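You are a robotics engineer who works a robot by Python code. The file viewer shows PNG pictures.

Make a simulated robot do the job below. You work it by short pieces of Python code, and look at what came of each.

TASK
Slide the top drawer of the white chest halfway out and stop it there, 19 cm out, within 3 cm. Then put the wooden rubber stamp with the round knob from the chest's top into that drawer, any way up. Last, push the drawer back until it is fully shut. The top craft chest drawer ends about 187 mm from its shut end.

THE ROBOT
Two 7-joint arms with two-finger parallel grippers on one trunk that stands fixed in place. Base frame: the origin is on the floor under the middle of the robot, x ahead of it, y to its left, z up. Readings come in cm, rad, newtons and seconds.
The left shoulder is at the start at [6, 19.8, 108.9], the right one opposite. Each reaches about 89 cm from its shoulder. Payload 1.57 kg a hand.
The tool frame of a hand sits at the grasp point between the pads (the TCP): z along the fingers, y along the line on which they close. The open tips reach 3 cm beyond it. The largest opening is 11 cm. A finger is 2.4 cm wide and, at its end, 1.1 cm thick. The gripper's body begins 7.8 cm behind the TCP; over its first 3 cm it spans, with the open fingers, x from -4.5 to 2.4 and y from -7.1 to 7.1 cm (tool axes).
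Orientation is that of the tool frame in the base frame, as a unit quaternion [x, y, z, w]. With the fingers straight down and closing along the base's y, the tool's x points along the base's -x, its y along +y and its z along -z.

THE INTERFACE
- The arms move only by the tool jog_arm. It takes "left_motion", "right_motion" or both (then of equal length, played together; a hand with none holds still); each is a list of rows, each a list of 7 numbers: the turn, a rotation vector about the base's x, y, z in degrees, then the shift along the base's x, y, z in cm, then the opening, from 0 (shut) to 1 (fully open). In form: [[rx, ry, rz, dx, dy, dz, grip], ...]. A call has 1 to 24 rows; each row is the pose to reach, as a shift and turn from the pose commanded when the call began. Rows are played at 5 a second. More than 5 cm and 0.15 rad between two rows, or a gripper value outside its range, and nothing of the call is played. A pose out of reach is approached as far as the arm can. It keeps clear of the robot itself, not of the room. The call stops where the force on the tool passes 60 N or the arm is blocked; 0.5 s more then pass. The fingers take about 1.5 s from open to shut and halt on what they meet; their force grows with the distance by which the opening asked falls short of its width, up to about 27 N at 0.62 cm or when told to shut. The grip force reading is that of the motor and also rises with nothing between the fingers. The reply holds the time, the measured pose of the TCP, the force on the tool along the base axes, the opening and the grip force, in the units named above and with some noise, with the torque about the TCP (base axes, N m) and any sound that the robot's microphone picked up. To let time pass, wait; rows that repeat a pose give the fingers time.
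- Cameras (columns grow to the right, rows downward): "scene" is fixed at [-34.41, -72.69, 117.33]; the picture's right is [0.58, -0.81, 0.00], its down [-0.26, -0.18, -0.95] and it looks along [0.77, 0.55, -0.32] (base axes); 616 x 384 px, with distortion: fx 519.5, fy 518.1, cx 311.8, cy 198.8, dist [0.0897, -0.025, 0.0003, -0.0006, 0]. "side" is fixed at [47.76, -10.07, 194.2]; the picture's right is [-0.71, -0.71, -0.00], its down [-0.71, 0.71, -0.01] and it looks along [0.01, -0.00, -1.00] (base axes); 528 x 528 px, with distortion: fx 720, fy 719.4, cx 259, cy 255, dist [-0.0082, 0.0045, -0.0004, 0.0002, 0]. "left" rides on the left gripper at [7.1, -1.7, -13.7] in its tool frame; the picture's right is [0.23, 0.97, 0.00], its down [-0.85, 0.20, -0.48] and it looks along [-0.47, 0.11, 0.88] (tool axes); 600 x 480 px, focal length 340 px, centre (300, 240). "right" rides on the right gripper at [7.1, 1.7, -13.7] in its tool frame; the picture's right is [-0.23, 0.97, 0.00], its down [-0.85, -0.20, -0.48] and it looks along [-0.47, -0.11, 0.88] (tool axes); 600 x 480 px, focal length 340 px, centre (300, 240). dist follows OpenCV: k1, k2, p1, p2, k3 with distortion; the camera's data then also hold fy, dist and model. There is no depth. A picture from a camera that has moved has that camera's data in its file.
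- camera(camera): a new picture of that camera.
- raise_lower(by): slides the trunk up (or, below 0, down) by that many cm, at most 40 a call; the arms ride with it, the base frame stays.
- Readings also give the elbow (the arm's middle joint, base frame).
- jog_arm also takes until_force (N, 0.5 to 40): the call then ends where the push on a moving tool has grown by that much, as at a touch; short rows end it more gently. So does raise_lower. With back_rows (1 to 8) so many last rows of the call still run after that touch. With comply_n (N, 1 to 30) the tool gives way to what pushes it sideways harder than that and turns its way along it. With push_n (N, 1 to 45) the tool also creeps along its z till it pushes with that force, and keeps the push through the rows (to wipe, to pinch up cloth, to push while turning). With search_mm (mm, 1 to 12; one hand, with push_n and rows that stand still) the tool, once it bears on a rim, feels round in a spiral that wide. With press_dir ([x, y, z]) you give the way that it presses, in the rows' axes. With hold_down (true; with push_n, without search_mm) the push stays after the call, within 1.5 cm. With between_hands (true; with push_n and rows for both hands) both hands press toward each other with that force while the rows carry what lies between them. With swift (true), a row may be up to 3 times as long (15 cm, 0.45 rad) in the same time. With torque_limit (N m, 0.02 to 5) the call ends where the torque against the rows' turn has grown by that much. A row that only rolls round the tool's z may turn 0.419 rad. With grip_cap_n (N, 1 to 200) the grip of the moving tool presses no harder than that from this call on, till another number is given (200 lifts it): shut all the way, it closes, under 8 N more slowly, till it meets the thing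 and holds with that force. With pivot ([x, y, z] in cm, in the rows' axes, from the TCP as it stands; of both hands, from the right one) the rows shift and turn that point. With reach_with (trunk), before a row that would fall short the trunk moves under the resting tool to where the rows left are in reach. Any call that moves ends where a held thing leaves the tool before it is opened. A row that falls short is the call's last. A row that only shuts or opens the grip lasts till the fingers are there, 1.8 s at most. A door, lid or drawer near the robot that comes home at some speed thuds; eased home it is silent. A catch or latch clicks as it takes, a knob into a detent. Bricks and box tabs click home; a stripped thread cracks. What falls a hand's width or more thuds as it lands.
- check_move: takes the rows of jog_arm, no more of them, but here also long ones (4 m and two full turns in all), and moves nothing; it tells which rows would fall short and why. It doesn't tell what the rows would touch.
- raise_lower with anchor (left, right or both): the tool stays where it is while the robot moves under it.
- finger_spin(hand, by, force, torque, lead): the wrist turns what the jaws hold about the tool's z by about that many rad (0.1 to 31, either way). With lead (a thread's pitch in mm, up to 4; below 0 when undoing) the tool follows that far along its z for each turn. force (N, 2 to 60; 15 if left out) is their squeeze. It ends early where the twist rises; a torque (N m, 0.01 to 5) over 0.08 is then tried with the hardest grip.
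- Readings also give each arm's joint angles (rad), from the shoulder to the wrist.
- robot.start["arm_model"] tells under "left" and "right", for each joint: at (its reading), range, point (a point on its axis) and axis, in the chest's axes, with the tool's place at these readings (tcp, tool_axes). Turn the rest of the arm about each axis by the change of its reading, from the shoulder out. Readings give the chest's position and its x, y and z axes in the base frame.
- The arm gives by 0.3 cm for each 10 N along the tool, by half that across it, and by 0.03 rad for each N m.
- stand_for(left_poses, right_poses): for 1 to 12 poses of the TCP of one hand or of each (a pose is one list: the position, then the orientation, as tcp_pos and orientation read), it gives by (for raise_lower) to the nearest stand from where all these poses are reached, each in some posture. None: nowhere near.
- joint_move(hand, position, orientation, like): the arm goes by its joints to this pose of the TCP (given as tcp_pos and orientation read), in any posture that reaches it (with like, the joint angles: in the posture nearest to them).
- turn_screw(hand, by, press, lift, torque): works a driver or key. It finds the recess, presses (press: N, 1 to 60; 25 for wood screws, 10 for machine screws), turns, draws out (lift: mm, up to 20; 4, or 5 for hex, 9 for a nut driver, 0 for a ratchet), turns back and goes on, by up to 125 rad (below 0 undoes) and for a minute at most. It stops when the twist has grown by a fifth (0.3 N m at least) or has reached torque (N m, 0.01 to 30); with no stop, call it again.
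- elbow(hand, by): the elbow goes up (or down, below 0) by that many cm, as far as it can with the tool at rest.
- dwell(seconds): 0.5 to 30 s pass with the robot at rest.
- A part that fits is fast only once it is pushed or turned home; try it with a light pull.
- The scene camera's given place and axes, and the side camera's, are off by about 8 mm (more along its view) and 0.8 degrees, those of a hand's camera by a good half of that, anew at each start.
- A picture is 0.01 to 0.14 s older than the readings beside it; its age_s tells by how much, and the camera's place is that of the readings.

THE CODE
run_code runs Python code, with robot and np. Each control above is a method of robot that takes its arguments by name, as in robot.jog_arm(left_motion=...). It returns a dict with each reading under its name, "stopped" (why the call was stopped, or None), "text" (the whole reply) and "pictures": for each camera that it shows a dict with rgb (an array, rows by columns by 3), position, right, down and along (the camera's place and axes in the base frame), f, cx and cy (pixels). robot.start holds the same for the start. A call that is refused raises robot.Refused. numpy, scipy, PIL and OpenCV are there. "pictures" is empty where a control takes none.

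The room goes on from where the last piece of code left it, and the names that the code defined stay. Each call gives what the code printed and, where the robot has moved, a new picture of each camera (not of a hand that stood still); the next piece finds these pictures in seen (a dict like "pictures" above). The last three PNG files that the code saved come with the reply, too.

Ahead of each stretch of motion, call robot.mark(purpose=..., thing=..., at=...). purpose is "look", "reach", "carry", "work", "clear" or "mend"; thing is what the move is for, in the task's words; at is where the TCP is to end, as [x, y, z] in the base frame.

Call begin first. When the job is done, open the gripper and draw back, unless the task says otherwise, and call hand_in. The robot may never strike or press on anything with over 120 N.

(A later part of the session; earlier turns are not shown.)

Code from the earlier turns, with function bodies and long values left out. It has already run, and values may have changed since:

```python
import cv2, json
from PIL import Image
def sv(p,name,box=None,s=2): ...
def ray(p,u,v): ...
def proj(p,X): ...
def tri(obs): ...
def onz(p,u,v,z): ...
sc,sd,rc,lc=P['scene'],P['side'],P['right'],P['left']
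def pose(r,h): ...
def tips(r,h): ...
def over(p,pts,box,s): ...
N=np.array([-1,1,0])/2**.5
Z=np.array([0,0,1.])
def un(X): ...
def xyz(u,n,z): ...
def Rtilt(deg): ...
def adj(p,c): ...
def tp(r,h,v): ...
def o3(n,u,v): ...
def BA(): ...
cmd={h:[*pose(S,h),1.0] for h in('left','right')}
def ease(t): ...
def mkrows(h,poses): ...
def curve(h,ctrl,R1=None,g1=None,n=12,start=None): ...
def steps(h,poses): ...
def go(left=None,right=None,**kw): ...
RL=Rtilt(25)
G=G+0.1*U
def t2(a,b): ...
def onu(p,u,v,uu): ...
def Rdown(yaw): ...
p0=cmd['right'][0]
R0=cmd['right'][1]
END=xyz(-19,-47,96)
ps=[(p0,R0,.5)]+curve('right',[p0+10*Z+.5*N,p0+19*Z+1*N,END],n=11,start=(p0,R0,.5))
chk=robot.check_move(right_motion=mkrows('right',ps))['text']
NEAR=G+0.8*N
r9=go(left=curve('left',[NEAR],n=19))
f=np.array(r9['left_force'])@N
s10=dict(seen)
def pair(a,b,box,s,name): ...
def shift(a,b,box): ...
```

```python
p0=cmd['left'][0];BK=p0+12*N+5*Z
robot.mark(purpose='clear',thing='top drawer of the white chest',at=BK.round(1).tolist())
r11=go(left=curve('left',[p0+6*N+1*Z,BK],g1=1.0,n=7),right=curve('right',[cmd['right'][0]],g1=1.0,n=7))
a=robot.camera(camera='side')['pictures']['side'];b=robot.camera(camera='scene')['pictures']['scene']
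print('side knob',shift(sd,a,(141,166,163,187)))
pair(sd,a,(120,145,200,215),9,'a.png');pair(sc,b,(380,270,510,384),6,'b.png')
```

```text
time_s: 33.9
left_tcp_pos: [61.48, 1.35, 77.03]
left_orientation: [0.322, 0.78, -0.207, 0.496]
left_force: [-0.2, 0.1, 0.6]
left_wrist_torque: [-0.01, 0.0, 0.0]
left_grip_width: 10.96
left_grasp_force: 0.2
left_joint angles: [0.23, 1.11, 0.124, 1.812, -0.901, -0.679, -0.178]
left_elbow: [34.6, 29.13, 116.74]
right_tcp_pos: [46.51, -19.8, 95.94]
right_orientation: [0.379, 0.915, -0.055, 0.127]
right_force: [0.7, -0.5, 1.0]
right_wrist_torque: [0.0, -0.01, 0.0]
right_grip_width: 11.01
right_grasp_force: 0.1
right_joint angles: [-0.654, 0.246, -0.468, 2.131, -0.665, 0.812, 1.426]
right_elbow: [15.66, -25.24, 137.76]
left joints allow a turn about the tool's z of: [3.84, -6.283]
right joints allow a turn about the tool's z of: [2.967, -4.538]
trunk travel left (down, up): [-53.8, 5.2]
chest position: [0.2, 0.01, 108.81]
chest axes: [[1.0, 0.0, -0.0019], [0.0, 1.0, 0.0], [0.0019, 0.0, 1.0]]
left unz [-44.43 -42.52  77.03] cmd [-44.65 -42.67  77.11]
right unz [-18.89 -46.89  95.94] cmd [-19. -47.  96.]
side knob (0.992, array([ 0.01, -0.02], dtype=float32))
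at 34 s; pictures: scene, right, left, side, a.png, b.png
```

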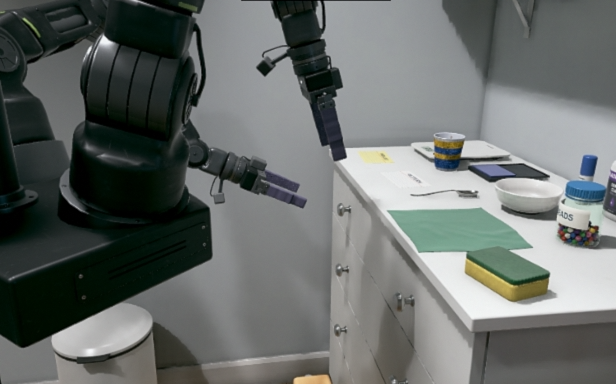

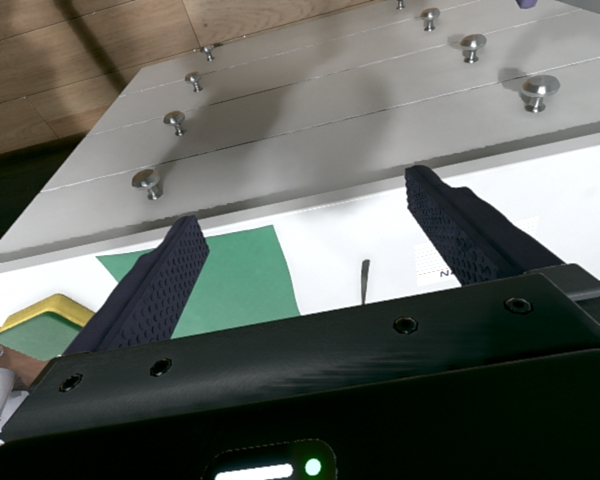

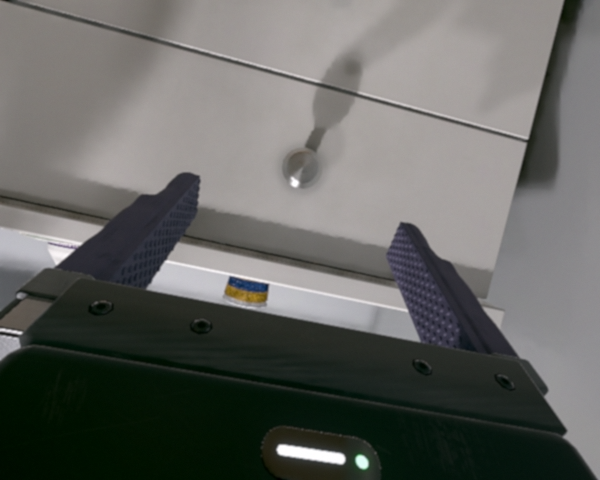

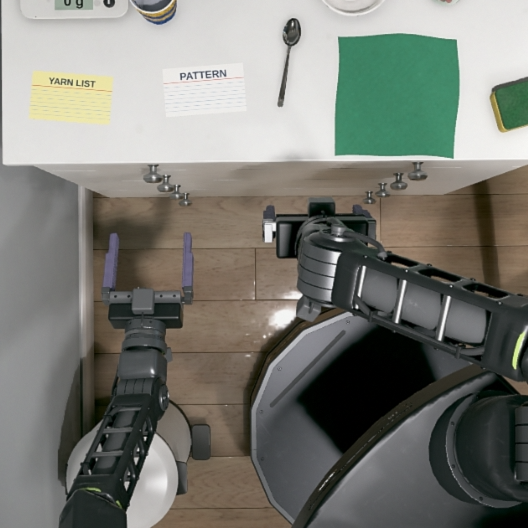

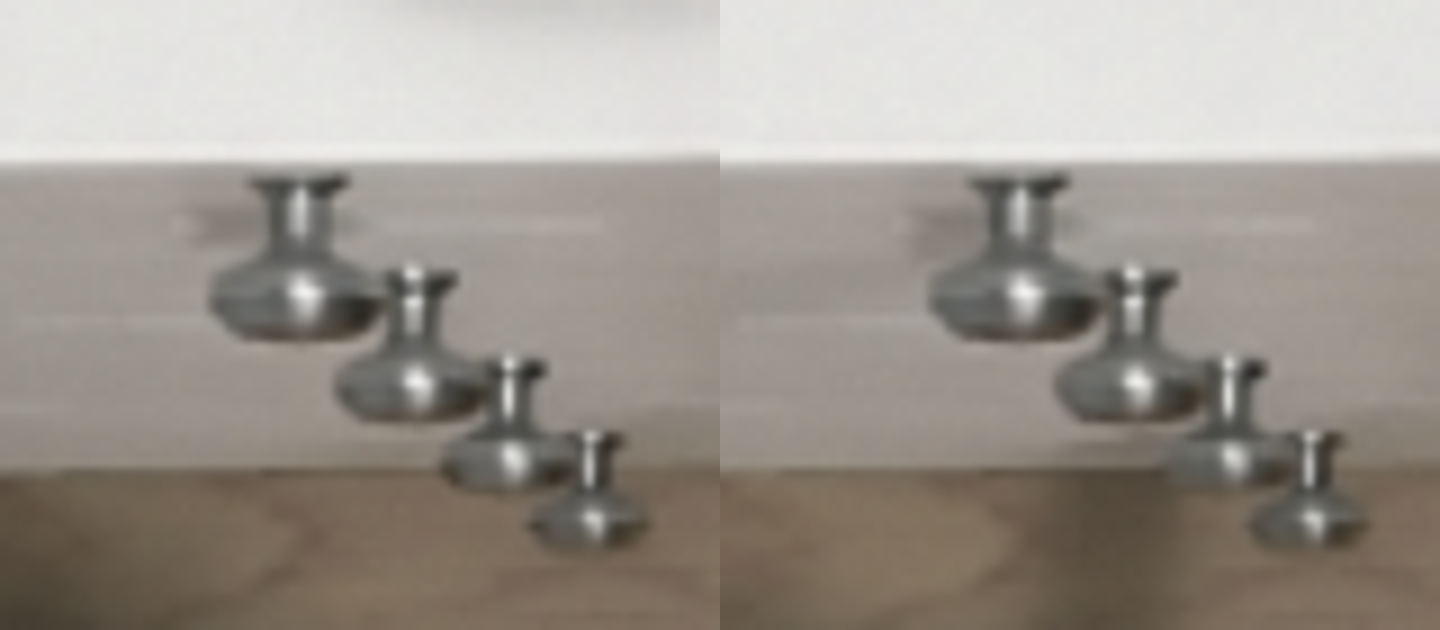

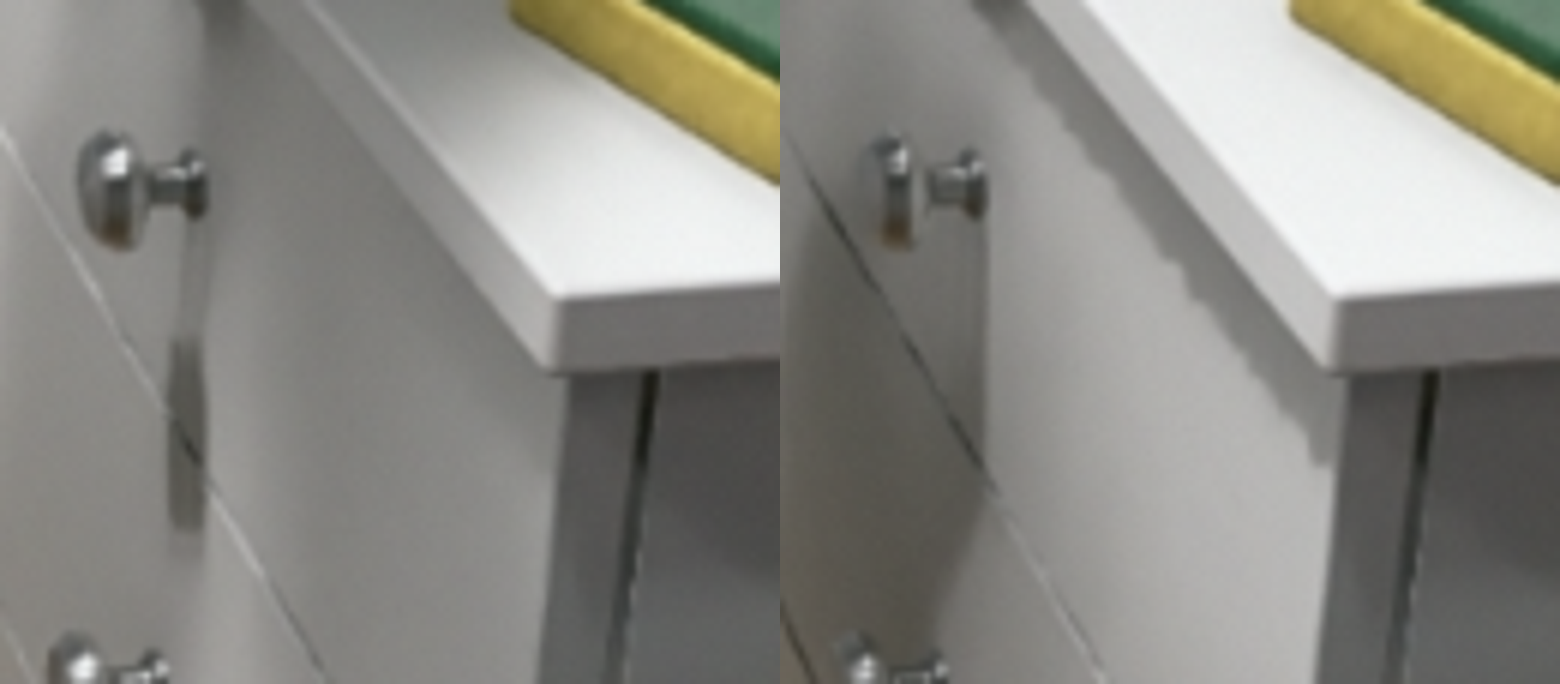

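Request:
hand_in()

```text
Handed in.
```

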